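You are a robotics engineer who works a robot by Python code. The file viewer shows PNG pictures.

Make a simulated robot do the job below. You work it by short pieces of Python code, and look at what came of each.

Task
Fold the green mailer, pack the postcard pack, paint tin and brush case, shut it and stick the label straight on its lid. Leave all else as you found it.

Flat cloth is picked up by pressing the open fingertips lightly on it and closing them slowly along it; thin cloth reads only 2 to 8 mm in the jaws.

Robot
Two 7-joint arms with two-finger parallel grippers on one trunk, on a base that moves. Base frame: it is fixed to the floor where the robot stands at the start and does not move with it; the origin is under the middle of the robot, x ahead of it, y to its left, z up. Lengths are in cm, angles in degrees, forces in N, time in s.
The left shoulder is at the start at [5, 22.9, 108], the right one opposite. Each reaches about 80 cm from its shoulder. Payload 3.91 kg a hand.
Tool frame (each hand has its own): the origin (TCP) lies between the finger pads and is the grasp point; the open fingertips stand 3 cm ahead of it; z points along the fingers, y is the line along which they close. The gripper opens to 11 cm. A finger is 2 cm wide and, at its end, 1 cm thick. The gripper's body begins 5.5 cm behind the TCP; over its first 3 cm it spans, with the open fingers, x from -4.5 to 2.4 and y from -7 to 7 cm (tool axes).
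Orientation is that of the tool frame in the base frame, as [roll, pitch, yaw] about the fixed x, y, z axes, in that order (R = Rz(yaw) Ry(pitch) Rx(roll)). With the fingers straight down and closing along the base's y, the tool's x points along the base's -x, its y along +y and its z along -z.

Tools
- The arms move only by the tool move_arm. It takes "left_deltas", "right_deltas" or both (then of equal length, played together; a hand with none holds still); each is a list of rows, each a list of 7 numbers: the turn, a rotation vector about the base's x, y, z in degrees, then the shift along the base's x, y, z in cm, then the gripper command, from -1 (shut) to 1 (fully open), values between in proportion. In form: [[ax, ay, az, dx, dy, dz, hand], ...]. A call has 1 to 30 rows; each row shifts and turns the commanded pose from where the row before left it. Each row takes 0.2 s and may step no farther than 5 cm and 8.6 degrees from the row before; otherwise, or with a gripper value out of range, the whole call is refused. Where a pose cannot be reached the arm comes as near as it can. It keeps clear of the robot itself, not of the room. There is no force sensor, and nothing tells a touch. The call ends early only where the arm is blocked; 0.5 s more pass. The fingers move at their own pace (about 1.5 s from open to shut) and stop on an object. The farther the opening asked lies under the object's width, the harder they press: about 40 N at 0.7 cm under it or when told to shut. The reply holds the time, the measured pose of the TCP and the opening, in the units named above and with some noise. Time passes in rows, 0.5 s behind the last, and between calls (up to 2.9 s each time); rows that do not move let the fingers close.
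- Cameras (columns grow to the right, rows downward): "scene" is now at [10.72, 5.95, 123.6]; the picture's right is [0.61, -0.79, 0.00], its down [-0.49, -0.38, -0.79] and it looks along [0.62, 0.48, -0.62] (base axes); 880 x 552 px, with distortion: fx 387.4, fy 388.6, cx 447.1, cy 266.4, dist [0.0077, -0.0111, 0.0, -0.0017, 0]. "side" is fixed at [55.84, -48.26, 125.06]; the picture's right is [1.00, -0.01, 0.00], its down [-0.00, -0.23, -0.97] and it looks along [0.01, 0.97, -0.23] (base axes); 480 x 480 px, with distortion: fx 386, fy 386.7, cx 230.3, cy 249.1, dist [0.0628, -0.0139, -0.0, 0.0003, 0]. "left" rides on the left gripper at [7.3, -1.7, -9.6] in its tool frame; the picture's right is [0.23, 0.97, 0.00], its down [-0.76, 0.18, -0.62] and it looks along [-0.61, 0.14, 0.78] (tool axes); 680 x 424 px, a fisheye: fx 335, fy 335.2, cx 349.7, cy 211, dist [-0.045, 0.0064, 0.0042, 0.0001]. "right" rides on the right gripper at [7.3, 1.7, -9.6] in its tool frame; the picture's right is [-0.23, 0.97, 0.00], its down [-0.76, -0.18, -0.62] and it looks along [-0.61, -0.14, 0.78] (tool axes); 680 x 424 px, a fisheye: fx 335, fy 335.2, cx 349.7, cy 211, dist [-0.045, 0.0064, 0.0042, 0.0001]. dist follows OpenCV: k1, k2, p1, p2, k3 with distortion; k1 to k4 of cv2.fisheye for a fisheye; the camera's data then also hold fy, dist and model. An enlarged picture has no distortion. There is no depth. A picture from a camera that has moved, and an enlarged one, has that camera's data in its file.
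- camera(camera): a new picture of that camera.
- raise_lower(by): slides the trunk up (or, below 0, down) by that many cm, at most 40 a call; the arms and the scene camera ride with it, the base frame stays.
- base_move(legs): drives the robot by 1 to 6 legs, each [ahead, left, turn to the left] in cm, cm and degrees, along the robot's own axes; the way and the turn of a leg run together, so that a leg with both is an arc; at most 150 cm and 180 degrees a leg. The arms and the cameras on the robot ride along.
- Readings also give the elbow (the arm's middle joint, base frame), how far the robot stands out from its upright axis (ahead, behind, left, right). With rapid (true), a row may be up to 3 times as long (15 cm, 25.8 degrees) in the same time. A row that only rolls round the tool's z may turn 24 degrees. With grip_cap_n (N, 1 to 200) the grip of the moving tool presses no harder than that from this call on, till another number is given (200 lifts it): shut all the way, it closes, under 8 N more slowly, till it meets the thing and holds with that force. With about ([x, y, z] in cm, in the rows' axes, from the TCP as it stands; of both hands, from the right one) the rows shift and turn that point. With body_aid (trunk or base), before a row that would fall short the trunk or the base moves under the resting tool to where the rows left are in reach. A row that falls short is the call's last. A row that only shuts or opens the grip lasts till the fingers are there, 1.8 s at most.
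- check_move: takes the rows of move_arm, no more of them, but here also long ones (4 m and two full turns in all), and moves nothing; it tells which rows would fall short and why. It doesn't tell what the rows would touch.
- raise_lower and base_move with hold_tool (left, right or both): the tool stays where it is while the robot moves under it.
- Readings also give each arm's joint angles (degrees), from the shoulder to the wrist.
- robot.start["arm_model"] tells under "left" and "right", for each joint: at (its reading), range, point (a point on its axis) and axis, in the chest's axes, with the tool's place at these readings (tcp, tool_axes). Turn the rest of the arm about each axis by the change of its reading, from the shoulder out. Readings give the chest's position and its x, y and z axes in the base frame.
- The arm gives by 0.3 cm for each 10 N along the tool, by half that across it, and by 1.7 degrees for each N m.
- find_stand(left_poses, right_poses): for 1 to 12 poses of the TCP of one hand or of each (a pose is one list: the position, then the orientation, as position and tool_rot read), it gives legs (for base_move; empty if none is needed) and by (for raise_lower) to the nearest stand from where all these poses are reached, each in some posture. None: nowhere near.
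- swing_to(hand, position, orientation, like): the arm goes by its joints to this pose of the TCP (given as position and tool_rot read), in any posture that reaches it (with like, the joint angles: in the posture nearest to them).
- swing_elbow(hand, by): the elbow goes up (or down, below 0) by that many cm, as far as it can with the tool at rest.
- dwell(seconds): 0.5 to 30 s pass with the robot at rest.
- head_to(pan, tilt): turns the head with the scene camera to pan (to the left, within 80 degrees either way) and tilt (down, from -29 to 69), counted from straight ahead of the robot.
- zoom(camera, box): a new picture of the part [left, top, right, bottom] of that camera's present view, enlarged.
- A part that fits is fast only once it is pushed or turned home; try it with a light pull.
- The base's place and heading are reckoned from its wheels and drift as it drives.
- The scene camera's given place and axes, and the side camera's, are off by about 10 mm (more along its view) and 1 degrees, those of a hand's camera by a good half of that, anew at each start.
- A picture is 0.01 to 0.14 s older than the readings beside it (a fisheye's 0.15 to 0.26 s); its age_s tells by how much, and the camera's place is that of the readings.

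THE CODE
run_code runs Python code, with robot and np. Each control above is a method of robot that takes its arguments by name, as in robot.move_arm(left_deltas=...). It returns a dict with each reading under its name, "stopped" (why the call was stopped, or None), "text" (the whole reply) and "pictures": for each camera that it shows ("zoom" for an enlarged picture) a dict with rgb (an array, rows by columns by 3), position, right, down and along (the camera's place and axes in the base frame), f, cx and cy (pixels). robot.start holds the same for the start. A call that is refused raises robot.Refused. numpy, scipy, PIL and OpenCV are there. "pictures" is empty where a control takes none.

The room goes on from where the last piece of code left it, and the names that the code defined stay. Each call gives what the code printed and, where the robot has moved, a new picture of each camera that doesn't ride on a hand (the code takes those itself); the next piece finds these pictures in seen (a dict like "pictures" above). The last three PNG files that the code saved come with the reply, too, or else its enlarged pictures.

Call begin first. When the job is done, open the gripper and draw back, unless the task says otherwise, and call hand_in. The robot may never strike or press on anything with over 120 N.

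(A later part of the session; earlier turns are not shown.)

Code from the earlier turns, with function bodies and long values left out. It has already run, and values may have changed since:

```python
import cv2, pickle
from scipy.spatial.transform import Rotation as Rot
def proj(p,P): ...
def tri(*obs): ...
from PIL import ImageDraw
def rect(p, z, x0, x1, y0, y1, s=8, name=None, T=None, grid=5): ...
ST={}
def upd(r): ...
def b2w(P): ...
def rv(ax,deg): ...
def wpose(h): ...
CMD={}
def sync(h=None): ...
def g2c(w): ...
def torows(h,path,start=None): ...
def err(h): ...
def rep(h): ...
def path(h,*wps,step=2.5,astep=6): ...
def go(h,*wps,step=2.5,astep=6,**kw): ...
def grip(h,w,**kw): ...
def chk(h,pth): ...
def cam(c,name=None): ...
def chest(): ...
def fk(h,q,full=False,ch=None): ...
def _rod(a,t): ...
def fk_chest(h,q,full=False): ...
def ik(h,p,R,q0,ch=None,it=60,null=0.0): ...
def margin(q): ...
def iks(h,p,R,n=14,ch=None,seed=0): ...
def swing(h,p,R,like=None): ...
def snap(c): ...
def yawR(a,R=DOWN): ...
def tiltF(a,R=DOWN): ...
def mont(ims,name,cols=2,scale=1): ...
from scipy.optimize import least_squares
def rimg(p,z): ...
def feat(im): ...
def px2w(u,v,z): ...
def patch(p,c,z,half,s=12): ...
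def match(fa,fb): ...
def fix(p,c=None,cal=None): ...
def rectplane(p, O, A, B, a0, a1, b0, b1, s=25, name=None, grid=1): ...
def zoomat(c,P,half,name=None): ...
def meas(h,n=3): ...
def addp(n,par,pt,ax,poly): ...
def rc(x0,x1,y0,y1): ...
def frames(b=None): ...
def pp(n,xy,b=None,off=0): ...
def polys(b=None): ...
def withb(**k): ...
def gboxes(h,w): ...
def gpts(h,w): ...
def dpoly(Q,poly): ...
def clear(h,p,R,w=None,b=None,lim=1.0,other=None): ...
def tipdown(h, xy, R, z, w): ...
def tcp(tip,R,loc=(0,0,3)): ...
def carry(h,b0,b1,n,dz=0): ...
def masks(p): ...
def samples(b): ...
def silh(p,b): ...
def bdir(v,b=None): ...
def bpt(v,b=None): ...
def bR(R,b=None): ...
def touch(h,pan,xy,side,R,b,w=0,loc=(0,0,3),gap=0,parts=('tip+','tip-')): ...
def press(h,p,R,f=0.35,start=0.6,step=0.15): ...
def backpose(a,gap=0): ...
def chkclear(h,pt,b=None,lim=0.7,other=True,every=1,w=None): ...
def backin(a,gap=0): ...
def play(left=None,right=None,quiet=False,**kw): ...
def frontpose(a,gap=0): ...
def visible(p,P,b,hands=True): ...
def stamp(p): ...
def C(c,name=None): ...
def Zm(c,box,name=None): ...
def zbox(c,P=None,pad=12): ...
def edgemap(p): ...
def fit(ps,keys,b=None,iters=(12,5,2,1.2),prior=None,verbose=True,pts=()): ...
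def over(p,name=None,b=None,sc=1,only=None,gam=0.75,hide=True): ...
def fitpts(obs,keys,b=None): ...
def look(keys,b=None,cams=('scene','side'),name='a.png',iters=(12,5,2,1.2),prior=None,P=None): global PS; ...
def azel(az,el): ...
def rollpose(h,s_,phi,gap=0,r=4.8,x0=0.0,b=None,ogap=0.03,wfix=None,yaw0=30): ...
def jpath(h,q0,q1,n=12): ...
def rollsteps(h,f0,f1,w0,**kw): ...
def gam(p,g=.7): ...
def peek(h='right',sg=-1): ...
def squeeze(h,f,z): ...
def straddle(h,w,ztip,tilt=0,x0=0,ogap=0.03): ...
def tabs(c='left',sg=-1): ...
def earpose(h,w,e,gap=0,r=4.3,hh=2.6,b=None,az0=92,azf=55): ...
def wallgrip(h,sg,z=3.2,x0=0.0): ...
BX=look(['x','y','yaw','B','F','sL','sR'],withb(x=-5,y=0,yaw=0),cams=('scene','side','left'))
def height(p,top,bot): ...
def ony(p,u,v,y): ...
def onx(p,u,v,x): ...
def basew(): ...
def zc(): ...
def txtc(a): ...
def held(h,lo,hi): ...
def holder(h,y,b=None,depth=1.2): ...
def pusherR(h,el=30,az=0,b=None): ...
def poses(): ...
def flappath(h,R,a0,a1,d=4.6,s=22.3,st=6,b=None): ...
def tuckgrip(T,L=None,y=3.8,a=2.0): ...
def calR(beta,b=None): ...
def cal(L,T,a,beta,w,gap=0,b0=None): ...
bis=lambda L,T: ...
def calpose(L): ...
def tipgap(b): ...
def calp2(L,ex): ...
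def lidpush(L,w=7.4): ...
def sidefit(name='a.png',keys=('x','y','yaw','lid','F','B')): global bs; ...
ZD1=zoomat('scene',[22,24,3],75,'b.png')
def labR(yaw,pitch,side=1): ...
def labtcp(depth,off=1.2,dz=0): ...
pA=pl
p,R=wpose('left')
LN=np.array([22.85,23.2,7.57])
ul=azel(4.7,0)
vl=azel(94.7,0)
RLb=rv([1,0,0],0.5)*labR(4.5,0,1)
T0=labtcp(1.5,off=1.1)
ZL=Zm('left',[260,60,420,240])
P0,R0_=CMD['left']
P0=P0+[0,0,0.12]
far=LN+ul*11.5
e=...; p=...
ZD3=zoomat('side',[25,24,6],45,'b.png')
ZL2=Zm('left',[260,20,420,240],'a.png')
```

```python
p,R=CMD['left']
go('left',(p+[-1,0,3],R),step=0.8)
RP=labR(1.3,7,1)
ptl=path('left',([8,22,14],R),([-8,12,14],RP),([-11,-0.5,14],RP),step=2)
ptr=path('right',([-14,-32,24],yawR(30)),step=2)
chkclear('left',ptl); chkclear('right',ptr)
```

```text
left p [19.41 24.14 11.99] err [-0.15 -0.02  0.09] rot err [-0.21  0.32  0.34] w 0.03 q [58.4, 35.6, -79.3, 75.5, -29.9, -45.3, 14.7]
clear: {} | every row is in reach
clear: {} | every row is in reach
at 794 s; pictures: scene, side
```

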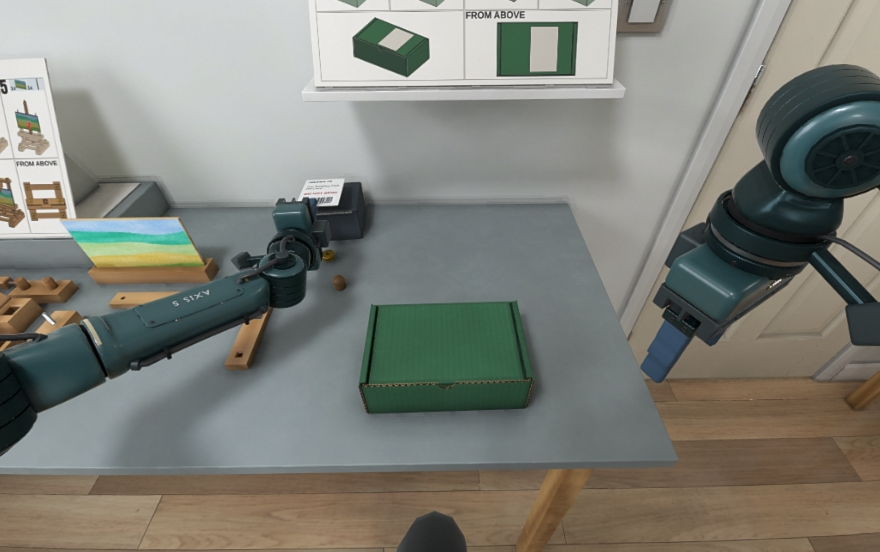

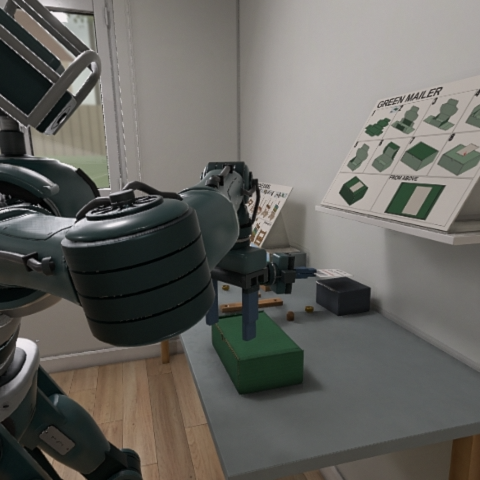

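```python
r=upd(robot.base_move(legs=[[-6,0,0]])); print(r['stopped']); sync(); print(basew())
b=look(['x','y','yaw'],cams=('scene',),name=None); BX.update(b)
R=CMD['left'][1]
ptl=path('left',([4,20,14],R),([-8,10,14],RP),([-11.5,-0.5,14],RP),step=2)
chkclear('left',ptl)
play(left=ptl)
print(b2w(ST['left_elbow']))
Z1=zoomat('scene',[-5,-1,9],110,'a.png')
Z2=zoomat('side',[-6,-1,9],70,'b.png')
Z3=Zm('left',[230,0,450,260],'c.png')
```

```text
None
[-56.36   0.27   0.2 ]
{'x': -5.05, 'y': 0.41, 'yaw': 1.32} med 0.54 n 217
clear: {} | every row is in reach
left p [-11.47  -0.54  14.21] err [ 0.03 -0.04  0.21] rot err [ 0.  -0.  -0.2] w 0.03 q [46.2, 14.3, -88.1, 112.6, -36.6, -96.7, -6.4]
[-29.13  28.84  14.25]
at 800 s; pictures: scene, side, a.png, b.png, c.png
```

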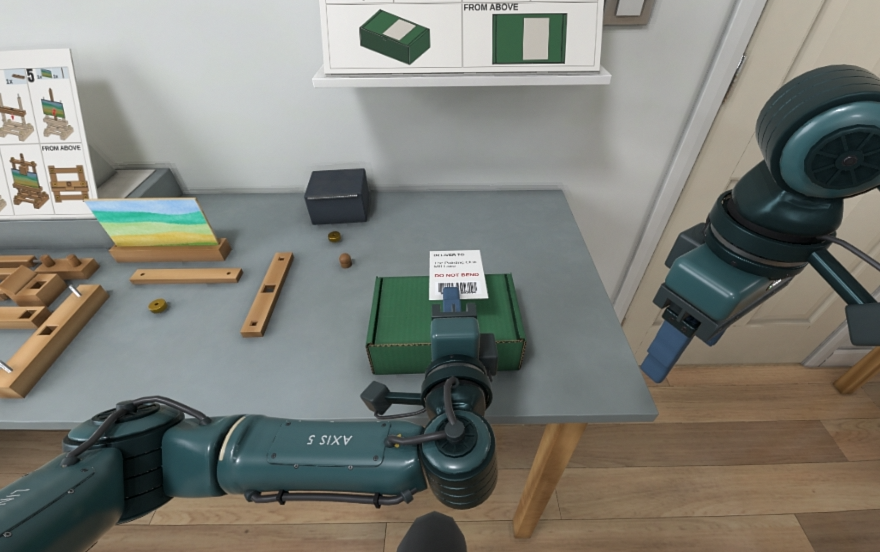

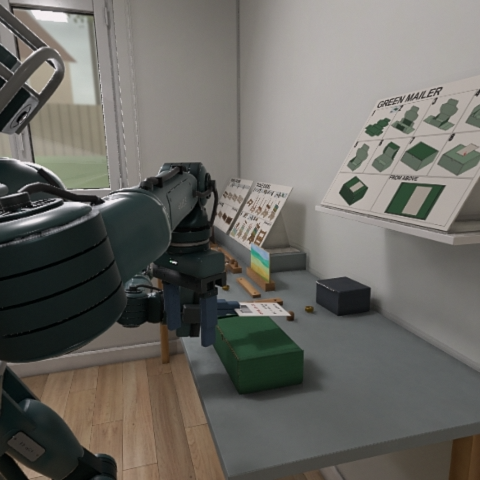

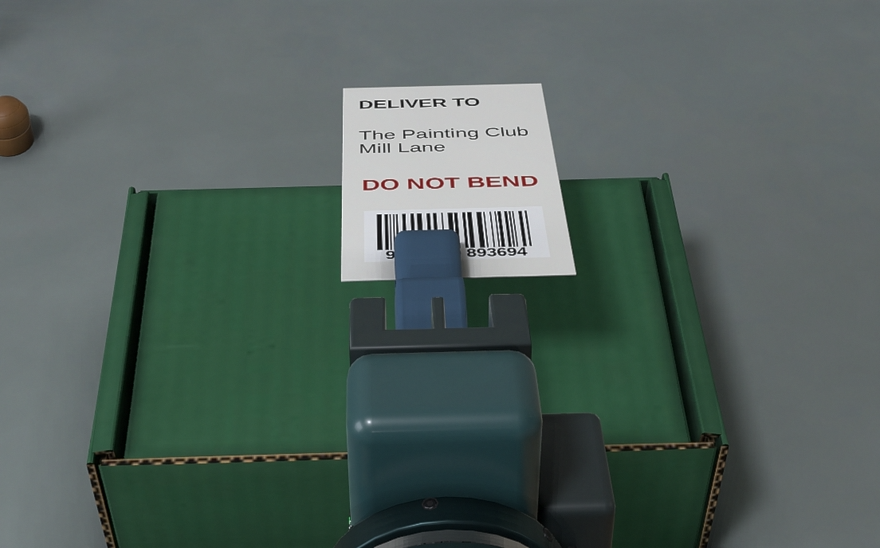

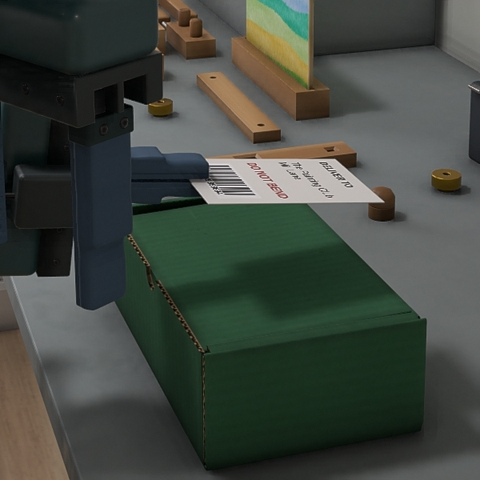

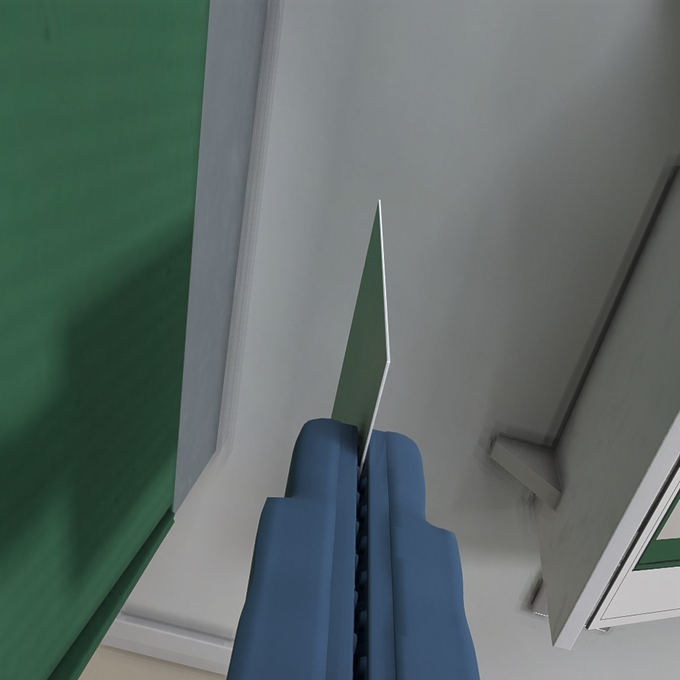

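```python
BX.update(lid=92.7,F=89.7)
b1=fit([Z1],['x','y','yaw'],BX,iters=(5,2,1.2)); b2=fit([Z2],['x','y','yaw'],BX,iters=(5,2,1.2))
def shifted(p,d): q=dict(p); q['position']=np.array(p['position'])+d; return q
dS=np.array([b1['x']-b2['x'],b1['y']-b2['y'],0]); print(dS)
Z2s=shifted(Z2,dS)
pT,RT=wpose('left')
def labcorn(x,dims):
    # label frame in tool axes: x[0:3] centre, x[3:6] small turn; long axis = tool z, left = tool x
    Q=Rot.from_rotvec(np.radians(x[3:6])); l,w=dims
    return {k:x[:3]+Q.apply([sy*w/2,0,sx*l/2]) for k,(sx,sy) in dict(FL=(1,1),FR=(1,-1),NR=(-1,-1),NL=(-1,1)).items()}
obs=[(Z1,'FL',(343,88)),(Z1,'FR',(542,83)),(Z1,'NR',(576,275)),(Z1,'NL',(341,281)),(Z2s,'FL',(334,157)),(Z2s,'FR',(383,202)),(Z2s,'NR',(207,204)),(Z3,'FL',(380,200)),(Z3,'NL',(388,362))]
def res(x):
    Cn=labcorn(x,x[6:8]); o=[]
    for p,k,uv in obs:
        P=pT+RT.apply(Cn[k]); o.append((proj(p,P)[0]-uv)*np.linalg.norm(P-p['position'])/p['f'])
    return np.concatenate(o)
so=least_squares(res,[-1,0,7.2,0,0,0,11.4,7.6]); LX=so.x; print(LX,so.fun)
print({k:(pT+RT.apply(v)).round(2) for k,v in labcorn(LX,LX[6:8]).items()})
print(polys(b1)['lid'])
```

```text
{'x': -5.04, 'y': 0.42, 'yaw': 1.4} med 0.8 n 147
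{'x': -4.96, 'y': -0.06, 'yaw': 1.15} med 0.33 n 160
[-0.08  0.48  0.  ]
[-0.97  0.05  7.32 -0.21  0.23  0.59 11.33  7.59] [ 0.04 -0.05  0.01  0.02  0.02  0.03  0.03 -0.03 -0.01  0.03 -0.02 -0.04 -0.   -0.01 -0.   -0.05 -0.   -0.01]
{'FL': array([ 1.36,  2.55, 12.73]), 'FR': array([ 1.53, -5.03, 12.65]), 'NR': array([-9.72, -5.29, 13.99]), 'NL': array([-9.89,  2.29, 14.07])}
[[  2.01  -9.21   7.17]
 [-11.03  -9.53   6.82]
 [-11.51  10.07   6.82]
 [  1.53  10.38   7.17]]
at 800 s; pictures: none, as the robot has not moved
```

```python
BX.update(x=-5.04,y=0.42,yaw=1.33)
LC=labcorn(LX,LX[6:8]); LQ=Rot.from_rotvec(np.radians(LX[3:6])); LFAR=(LC['FL']+LC['FR'])/2
def labpose(gap,al=6.6,d=(0,0,0)):
    R=labR(BX['yaw']+d[2],al,1)*LQ.inv()
    tgt=pp('lid',[13.72+0.87,-1.95],off=-0.125)+bdir([d[0],d[1],0])+[0,0,gap+0.03]
    return tgt-R.apply(LFAR),R
for g in (1,0,-0.1): print(labpose(g)[0],clear('left',*labpose(g),0.03,None,0.9))
pt=path('left',labpose(3),labpose(1.0),step=0.8); chkclear('left',pt)
play(left=pt)
def labview(names=('a.png','b.png')):
    global Z1,Z2
    pT,RT=wpose('left'); Pc=np.array([pT+RT.apply(LC[k]) for k in('FL','FR','NR','NL')])
    Z1=zoomat('scene',[-5,-1,8],100); Z2=shifted(zoomat('side',[-6,-1,8],60),dS)
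    for z,n,sc in ((Z1,names[0],1.5),(Z2,names[1],2)):
        I=over(z,sc=sc,only=['lid','F','sR','sL']); d=ImageDraw.Draw(I)
        for u,v in (proj(z,Pc)+.5)*sc-.5: d.ellipse([u-3,v-3,u+3,v+3],outline=(0,0,255))
        I.save(n)
    T=frames()['lid']; print('corners in lid frame (s from hinge, y, height)'); Q=(Pc-T[1])@T[0]; print(np.c_[Q[:,0]-13.72,Q[:,1],-Q[:,2]-0.125])
labview()
```

```text
[-11.98  -0.69   9.77] []
[-11.98  -0.69   8.77] [('tip-', 'F', 0.37), ('tip-', 'lid', 0.39), ('tip-', 'tuck', 0.7), ('fin-', 'F', 0.32), ('fin-', 'lid', 0.88), ('fin-', 'tuck', 0.88)]
[-11.98  -0.69   8.67] [('tip-', 'F', 0.27), ('tip-', 'lid', 0.29), ('tip-', 'tuck', 0.6), ('fin-', 'F', 0.31), ('fin-', 'lid', 0.84), ('fin-', 'tuck', 0.84)]
clear: {} | every row is in reach
left p [-12.17  -0.72   9.8 ] err [-0.19 -0.03  0.03] rot err [ 0.31  0.29 -0.17] w 0.03 q [43.1, 14.2, -91.8, 107.6, -40.4, -94.6, -0.3]
corners in lid frame (s from hinge, y, height)
[[ 1.03  1.79  1.02]
 [ 1.06 -5.8   0.98]
 [12.26 -5.78  2.64]
 [12.24  1.81  2.68]]
at 801 s; pictures: scene, side, a.png, b.png
```

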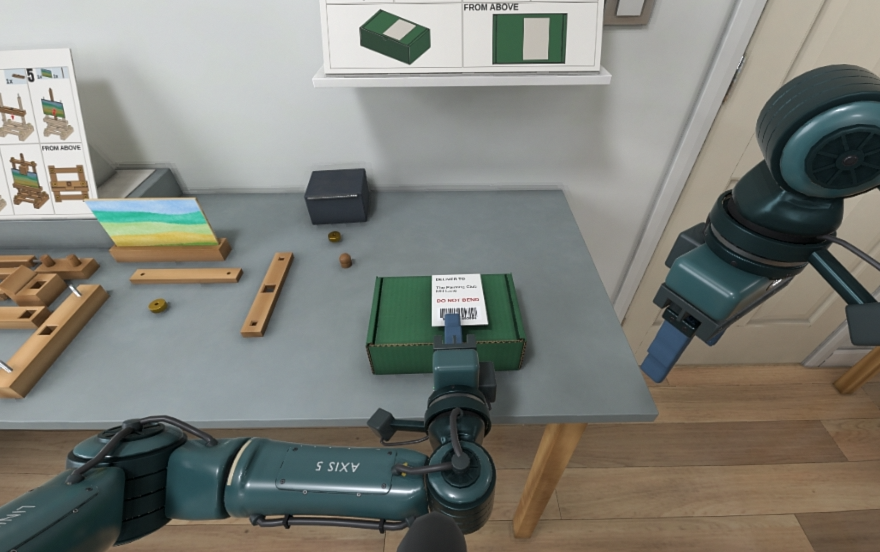

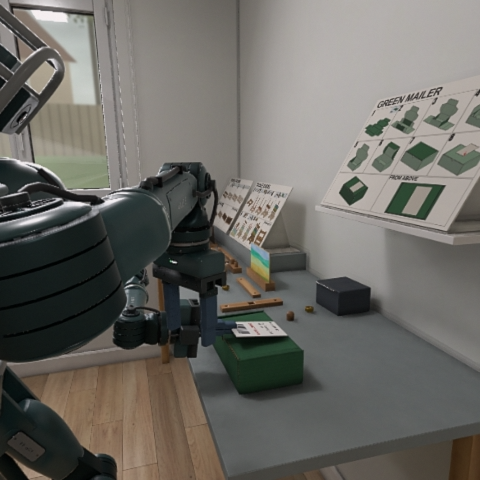

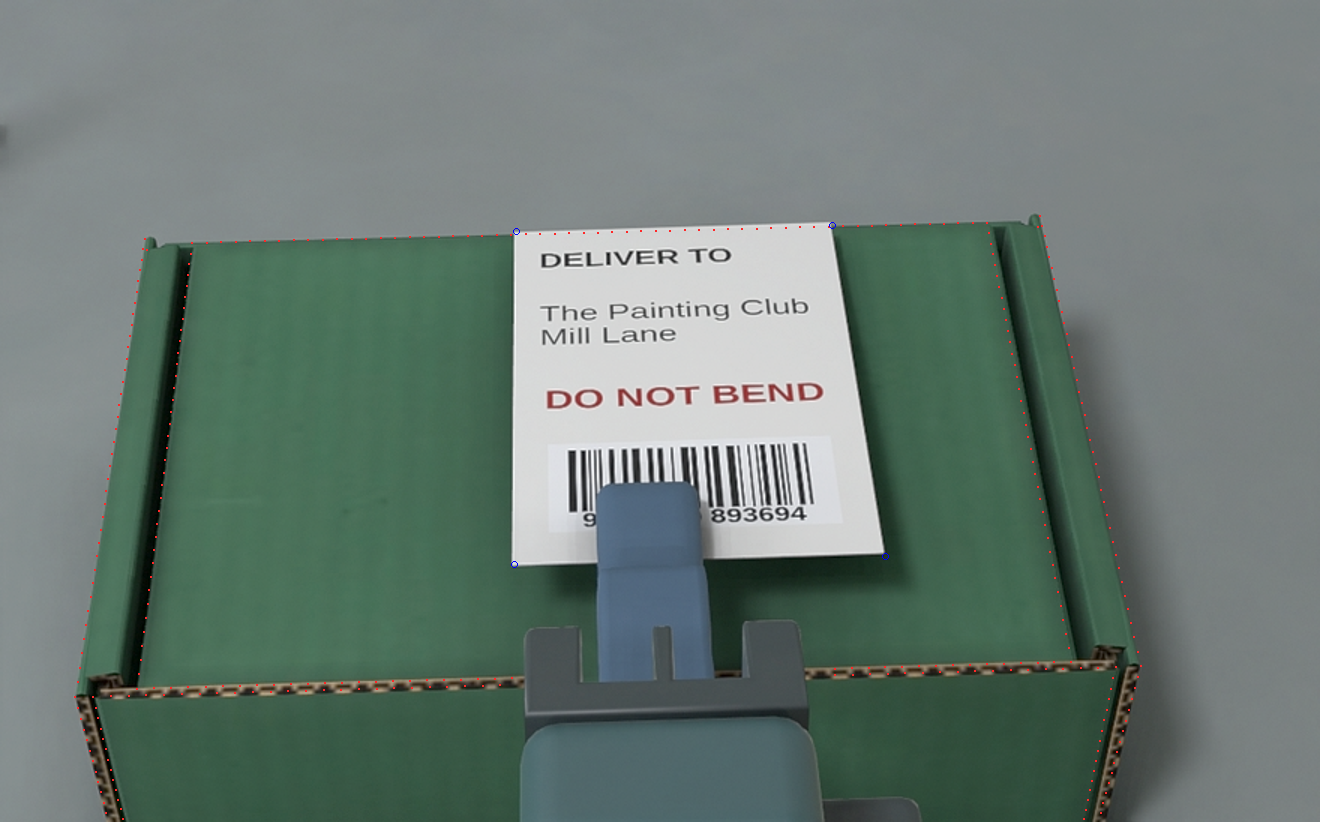

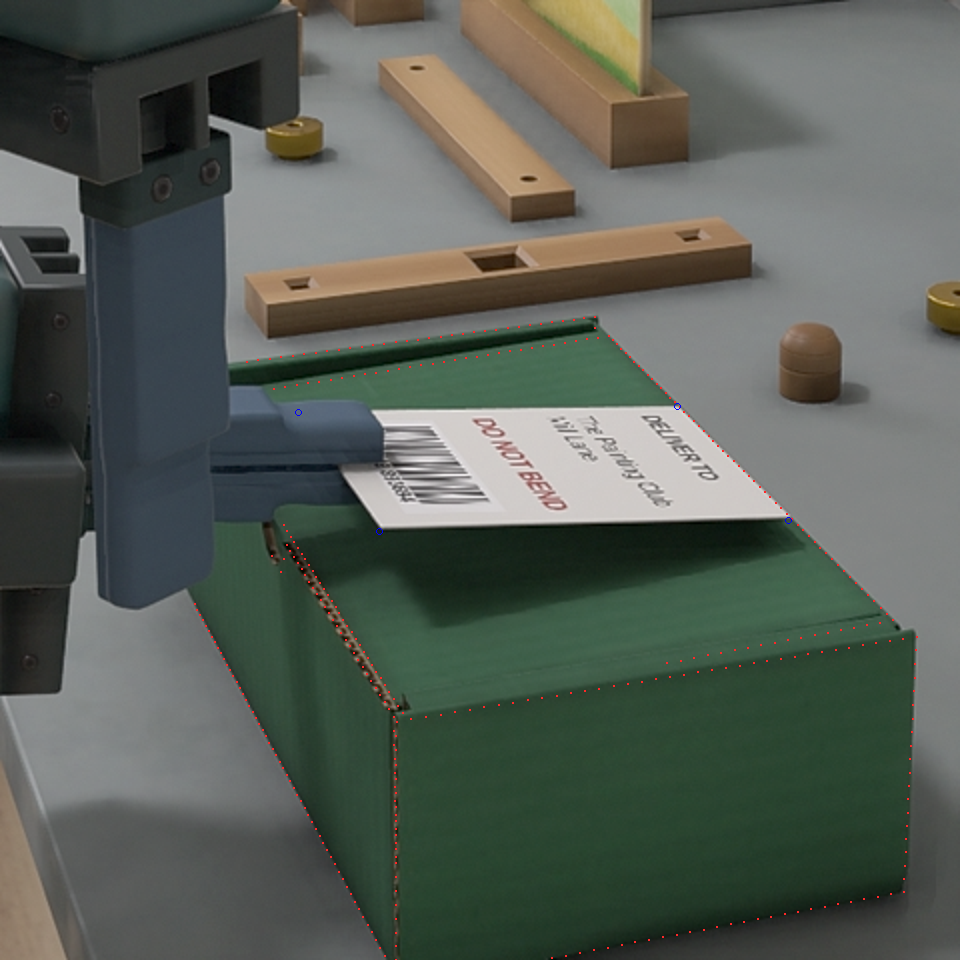

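```python
RD=yawR(BX['yaw'])
def presspos(s,h,y=-1.95):  # fingertips' middle over lid point s from the hinge, h above the lid
    return pp('lid',[13.72+s,y],off=-0.125)+[0,0,h+3]
ptr=path('right',([-10,-14,21],yawR(15),3.2),(presspos(2.2,5),RD),step=2.5)
chkclear('right',ptr)
play(right=ptr,grip_cap_n=30)
go('left',labpose(0.45,d=(0.15,0.03,0.15)),step=0.4)
pr=C('right'); pT,RT=wpose('left'); Pc=np.array([pT+RT.apply(LC[k]) for k in('FL','FR','NR','NL')])
I=over(pr,sc=1.8,only=['lid','sL','sR']); d=ImageDraw.Draw(I)
for u,v in (proj(pr,Pc)+.5)*1.8-.5: d.ellipse([u-3,v-3,u+3,v+3],outline=(0,0,255))
I.save('c.png')
Z3=Zm('left',[230,0,450,260],'a.png')
T=frames()['lid']; Q=(Pc-T[1])@T[0]; print(np.c_[Q[:,0]-13.72,Q[:,1],-Q[:,2]-0.125])
```

```text
clear: {} | every row is in reach
right p [-0.65 -1.46 15.25] err [-0.26 -0.04  0.01] rot err [ 0.   -0.2   0.17] w 3.2 q [89.4, 6.9, -91.1, 59.8, 89.8, -88.7, 51.5]
left p [-12.01  -0.56   9.28] err [-0.18  0.13  0.06] rot err [ 0.31  0.29 -0.22] w 0.03 q [42.8, 14.2, -91.9, 106.6, -40.7, -94.0, 0.4]
[[ 0.89  1.97  0.49]
 [ 0.9  -5.62  0.45]
 [12.11 -5.61  2.12]
 [12.1   1.98  2.16]]
at 805 s; pictures: scene, side, c.png, a.png
```

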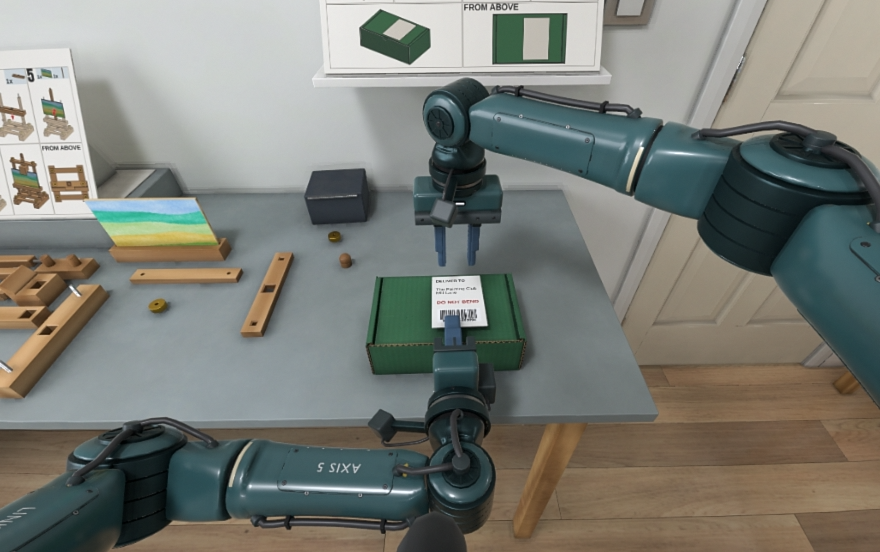

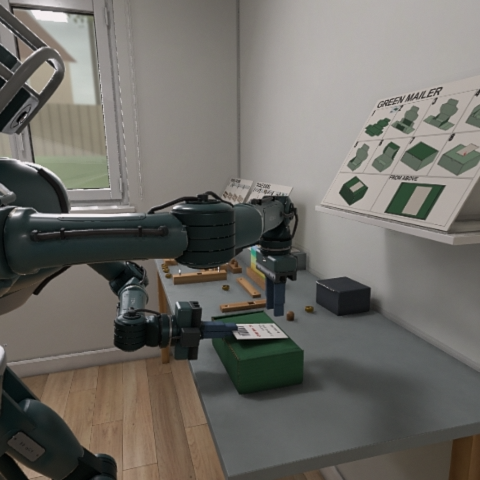

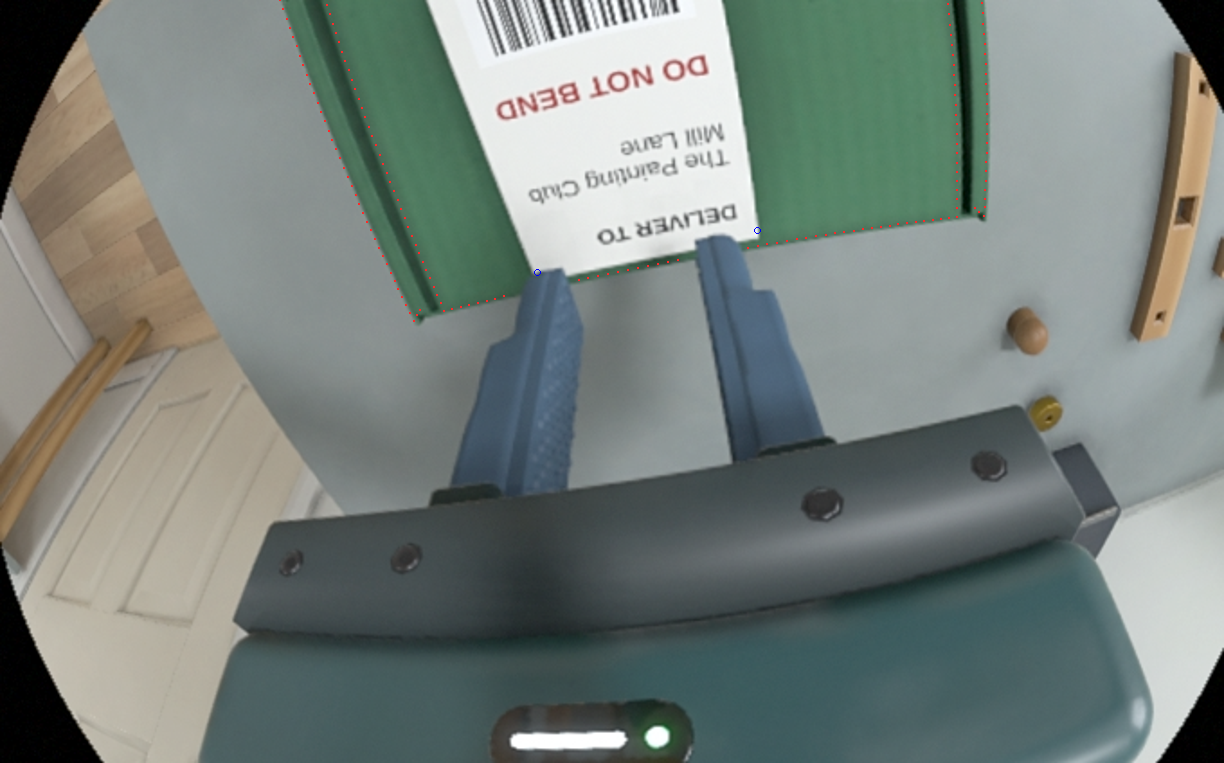

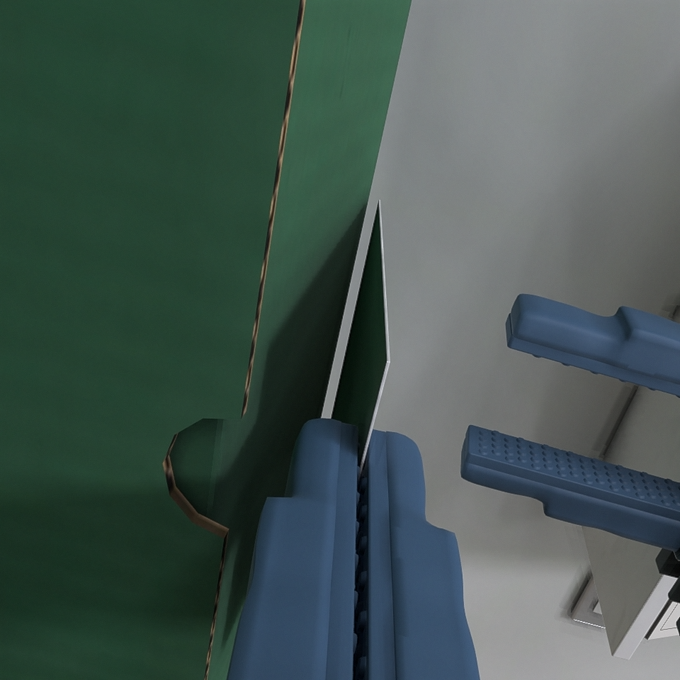

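```python
DL=(0.06,-0.05,0.2)
go('left',labpose(0.2,d=DL),labpose(-0.08,d=DL),step=0.15)
Z3=Zm('left',[230,0,450,260]); a1=gam(Z3)
def labstate():
    pT,RT=wpose('left'); Pc=np.array([pT+RT.apply(LC[k]) for k in('FL','FR','NR','NL')]); T=frames()['lid']; Q=(Pc-T[1])@T[0]; print(np.c_[Q[:,0]-13.72,Q[:,1],-Q[:,2]-0.125])
labstate()
pp0=presspos(1.7,0.27,y=-1.9)+[0.2,0,0]
go('right',(pp0+[0,0,1.5],RD),(pp0+[0,0,0.5],RD),step=0.8)
Z3=Zm('left',[230,0,450,260]); mont([a1,gam(Z3)],'a.png')
Z2=zoomat('side',[-5,-1,8],45,'b.png')
pr=C('right'); over(pr,'c.png',sc=1.5,only=['lid'])
```

```text
left p [-11.92  -0.91   8.82] err [ 0.   -0.12  0.13] rot err [ 0.31  0.29 -0.27] w 0.04 q [42.4, 13.7, -92.1, 105.6, -41.1, -93.7, 0.9]
[[ 0.82  1.62  0.03]
 [ 0.83 -5.97 -0.01]
 [12.04 -5.96  1.66]
 [12.02  1.63  1.7 ]]
right p [ 0.28 -1.57 10.91] err [-0.03 -0.21 -0.11] rot err [-0.09 -0.3   0.17] w 3.2 q [85.2, 5.0, -92.1, 55.2, 87.2, -85.2, 49.0]
at 809 s; pictures: scene, side, a.png, b.png, c.png
```

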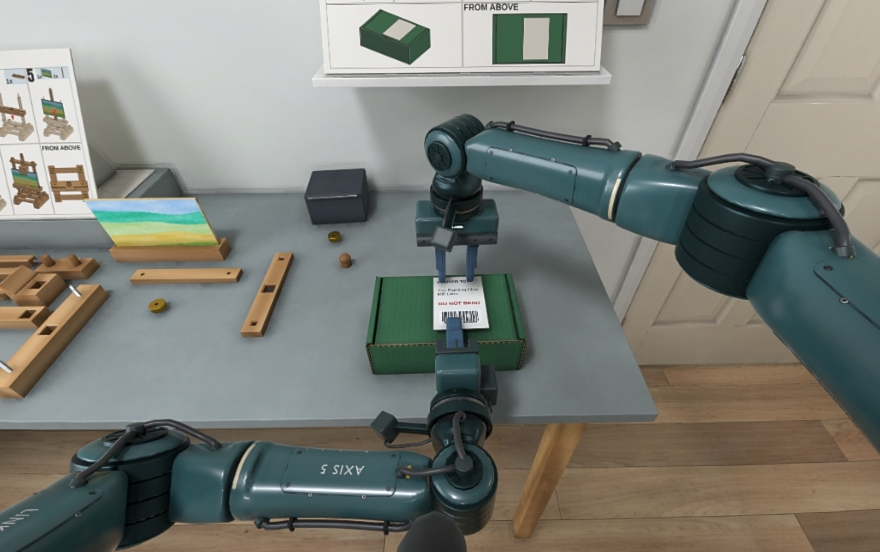

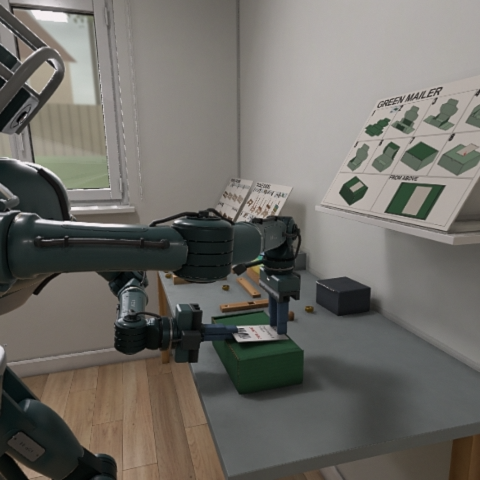

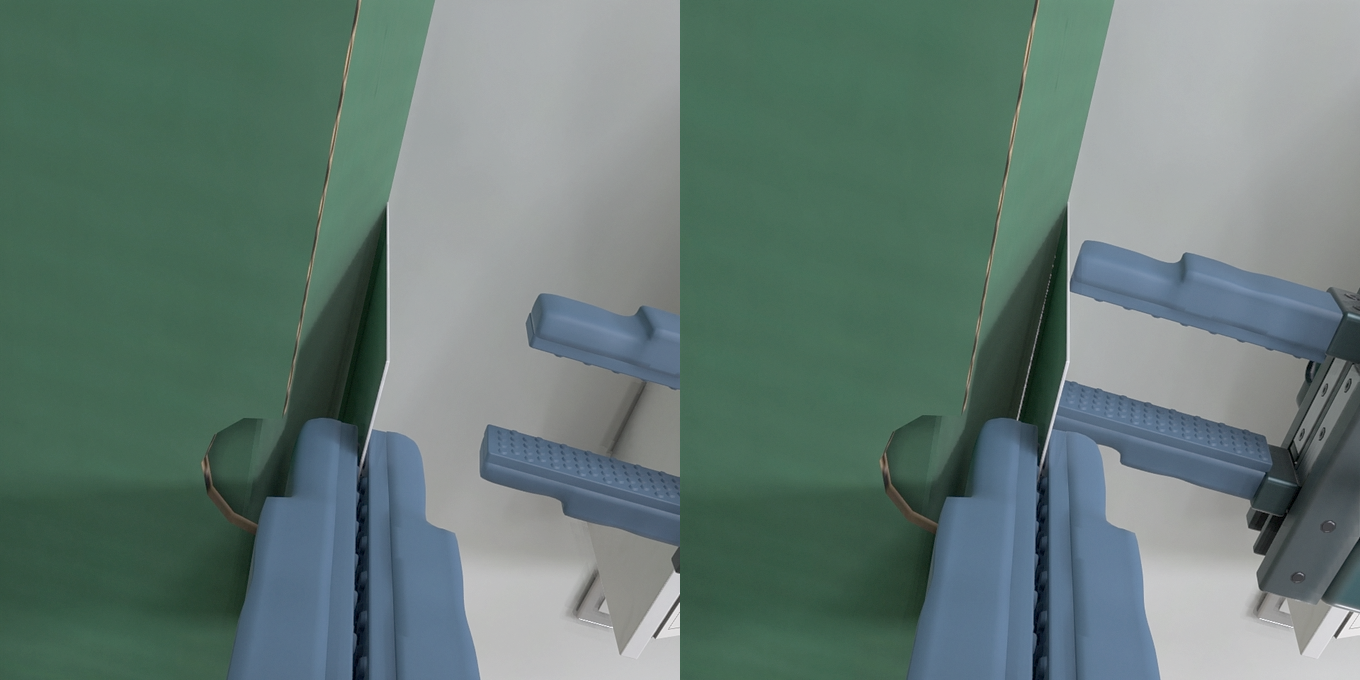

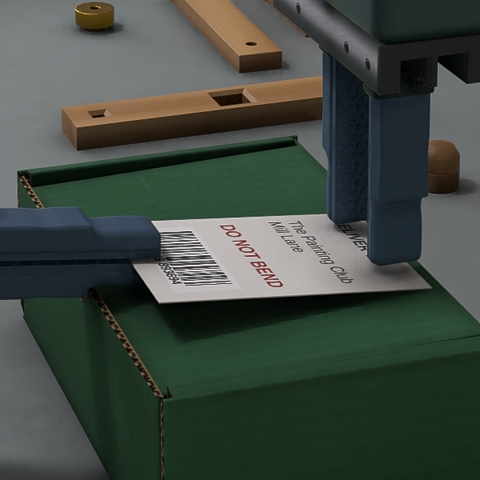

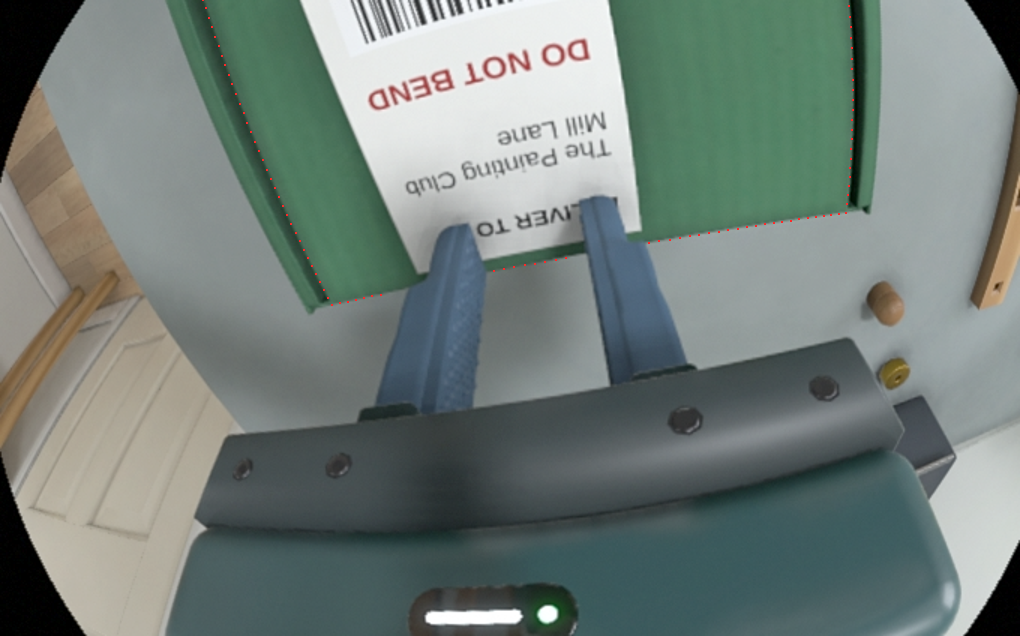

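```python
Zr=Zm('right',[250,110,460,230],'a.png')
rect(Zr,7.35,-4,4,-9,5,s=60,name='b.png',grid=1)
Z2=zoomat('side',[0,-6,7.5],22,'c.png')
```

```text
at 809 s; pictures: a.png, b.png, c.png
```

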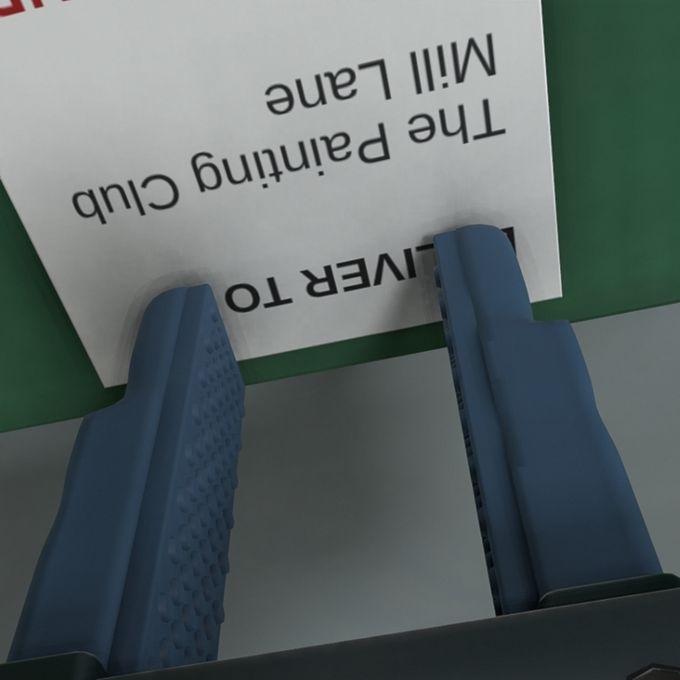

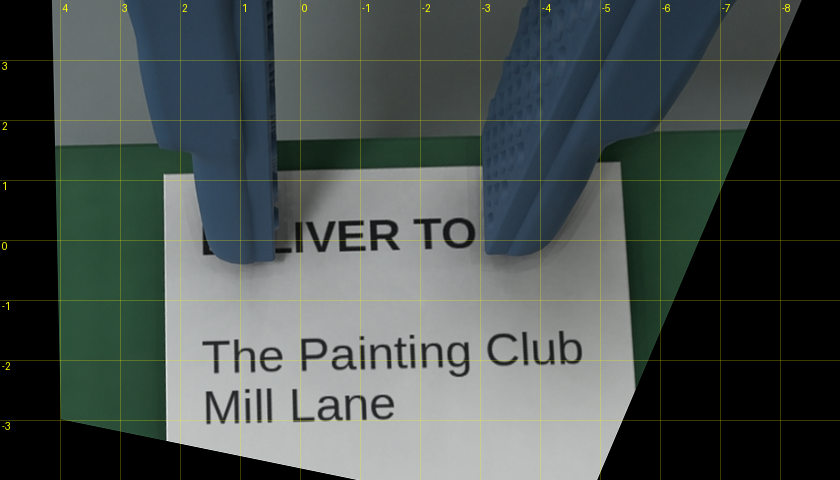

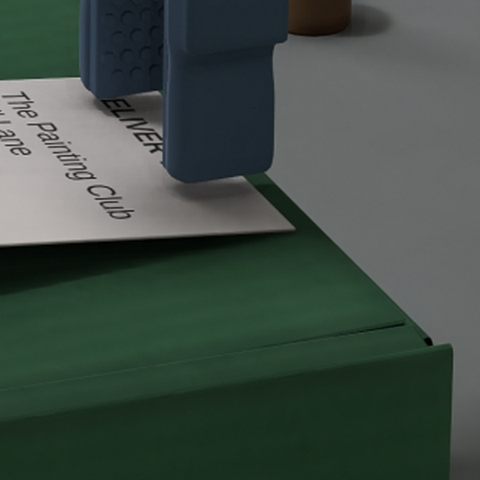

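```python
go('right',(pp0+[-0.3,0,1.5],RD))
go('left',labpose(0.5,d=DL),step=0.2)
DL=(-0.27,0.03,0.2)
go('left',labpose(0.5,d=DL),labpose(0.0,d=DL),step=0.17)
labstate()
Zr=Zm('right',[250,90,460,230])
rect(Zr,7.35,-4,4,-9,5,s=60,name='b.png',grid=1)
Z3=Zm('left',[230,0,450,260],'a.png')
```

```text
right p [-0.02 -1.39 11.85] err [-0.03 -0.03 -0.17] rot err [-0.1  -0.2   0.07] w 3.2 q [85.7, 5.6, -92.3, 56.7, 87.7, -85.4, 49.9]
left p [-11.96  -0.9    9.32] err [-0.04 -0.11  0.05] rot err [ 0.2   0.39 -0.37] w 0.03 q [42.4, 13.7, -92.0, 105.6, -41.1, -93.6, 0.8]
left p [-12.33  -0.86   8.97] err [-0.08 -0.14  0.2 ] rot err [ 0.31  0.29 -0.37] w 0.04 q [41.8, 13.8, -92.5, 105.5, -41.8, -93.8, 1.2]
[[ 1.22  1.66  0.19]
 [ 1.24 -5.93  0.15]
 [12.45 -5.91  1.82]
 [12.43  1.68  1.86]]
at 811 s; pictures: scene, side, b.png, a.png
```

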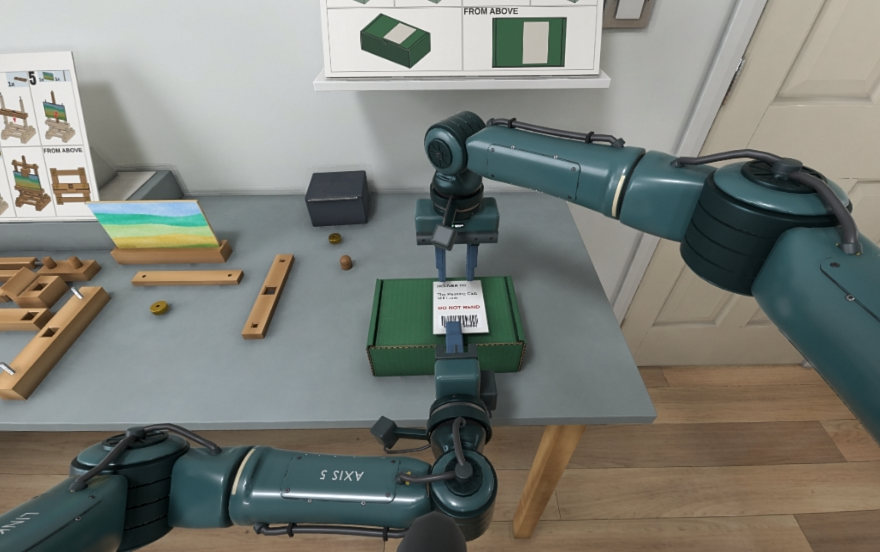

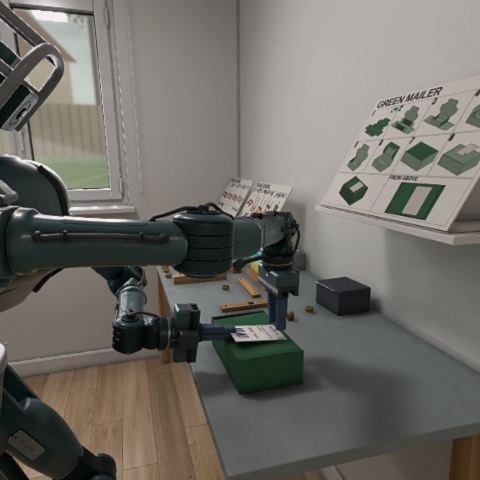

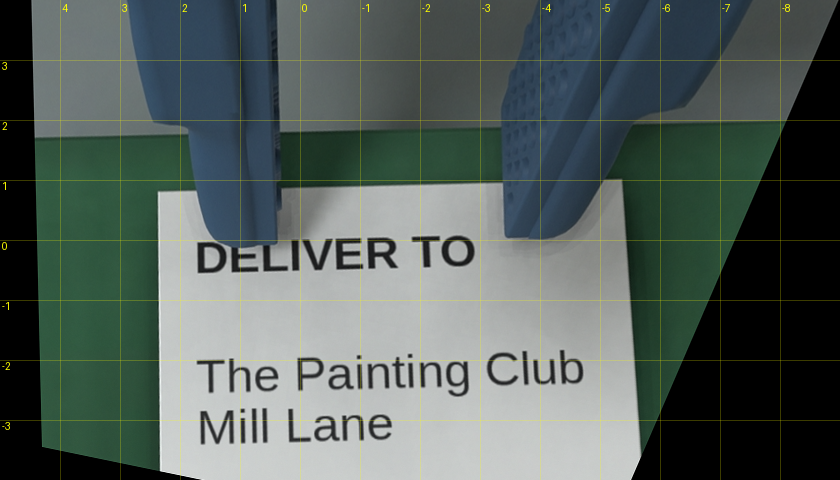

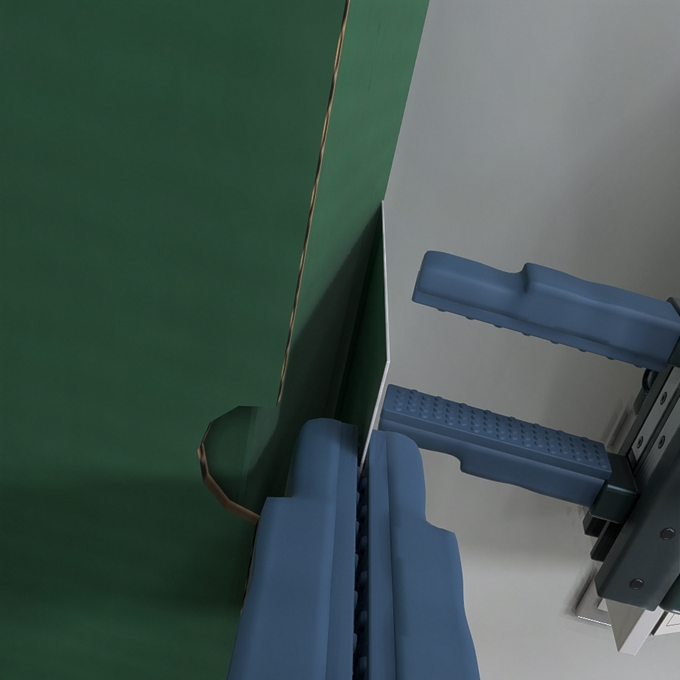

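```python
px=np.array([0.55,-1.45])
go('right',([*px,11.2],RD),step=0.4)
for z in (10.9,10.7,10.5,10.35,10.2):
    go('right',([*px,z],RD),quiet=True); e=err('right')[0]; print(z,e.round(2))
    if e[2]>0.25: break
a1=gam(Zm('left',[230,0,450,260]))
p,R=CMD['left']
play(left=[(p+[0,0,0.1],R,0.5)]*2+[(p+[0,0,0.15],R,0.5)]*2)
a2=gam(Zm('left',[230,0,450,260]))
mont([a1,a2],'a.png')
Z2=zoomat('side',[-5,-1,8],45,'b.png')
```

```text
right p [ 0.52 -1.41 11.33] err [-0.03  0.04  0.13] rot err [-0.09 -0.3   0.17] w 3.2 q [85.0, 4.7, -92.3, 54.3, 87.4, -84.8, 48.5]
10.9 [-0.01 -0.18 -0.01]
10.7 [-0.02 -0.06 -0.04]
10.5 [ 0.12 -0.04  0.16]
10.35 [ 0.12 -0.04  0.3 ]
left p [-12.36  -0.85   8.99] err [-0.11 -0.14  0.07] rot err [ 0.31  0.29 -0.37] w 0.5 q [41.8, 13.8, -92.5, 105.5, -41.8, -93.8, 1.2]
at 815 s; pictures: scene, side, a.png, b.png
```

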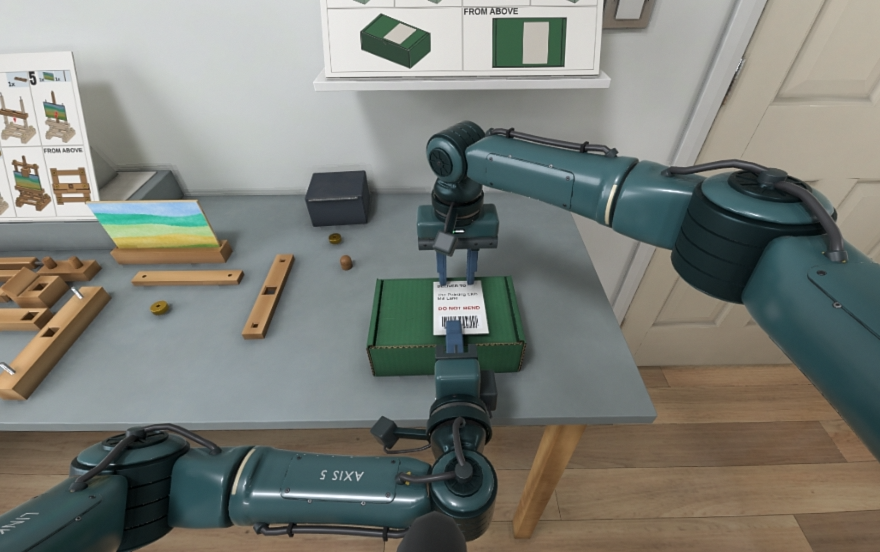

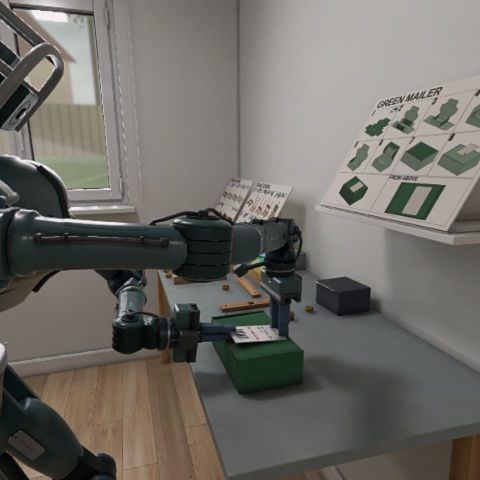

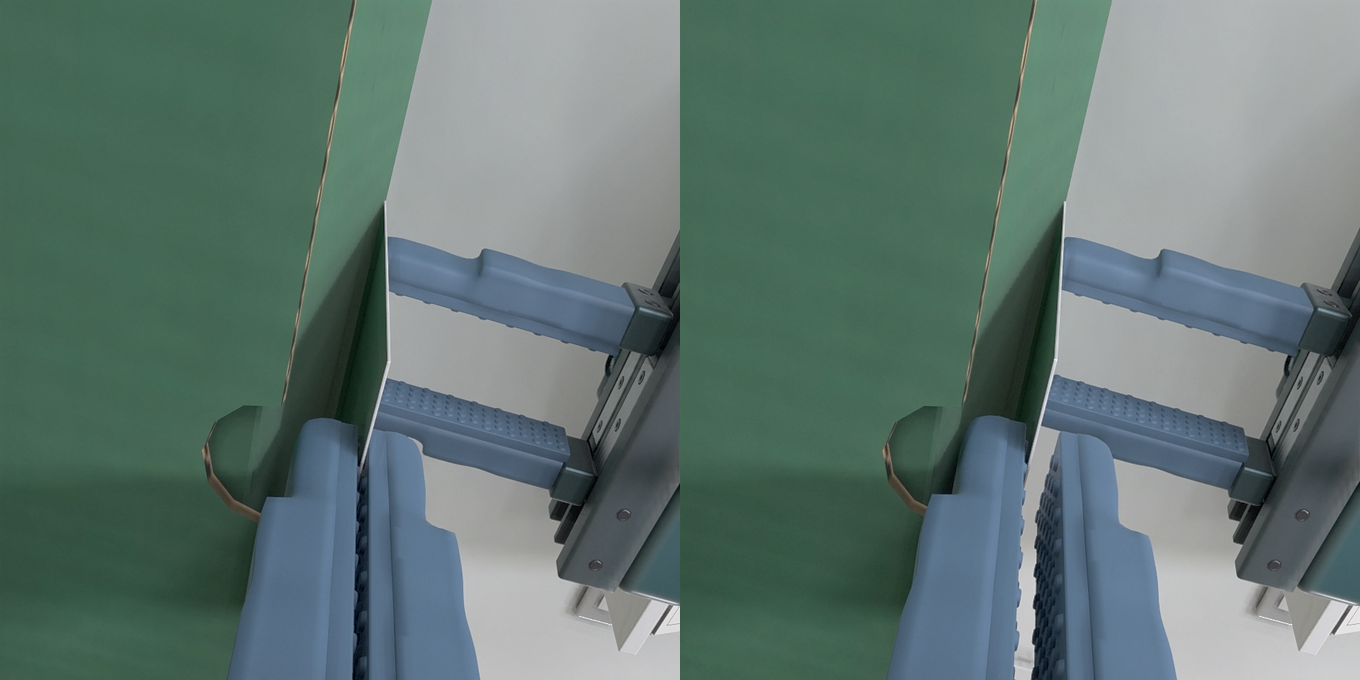

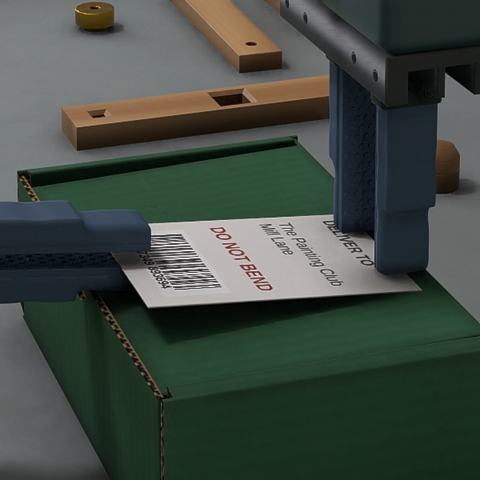

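```python
p,R=CMD['left']
go('left',(p+R.apply([0,0,-2.2]),R),step=0.15)
a1=gam(Zm('left',[230,0,450,260]))
go('left',(p+R.apply([0,0,-6])+[0,0,2],R),step=0.8)
rep('right')
Z2=zoomat('side',[-5,-1,8],45); mont([a1,cv2.resize(gam(Z2),(680,680))],'a.png')
Z1=zoomat('scene',[-5,-1,7],100,'b.png')
```

```text
left p [-14.42  -0.8    9.4 ] err [ 0.02 -0.03  0.22] rot err [ 0.31  0.29 -0.37] w 0.5 q [40.3, 13.7, -93.5, 108.7, -43.7, -96.8, -0.4]
left p [-18.25  -0.94  11.85] err [-0.04 -0.09  0.22] rot err [ 0.31  0.29 -0.37] w 0.5 q [35.8, 13.1, -92.0, 116.1, -48.7, -101.1, -7.9]
right p [ 0.52 -1.53 10.43] err [-0.03 -0.08  0.08] rot err [ 0.01 -0.2   0.27] w 3.2 q [84.3, 4.7, -92.5, 54.0, 86.9, -84.2, 48.2]
at 820 s; pictures: scene, side, a.png, b.png
```

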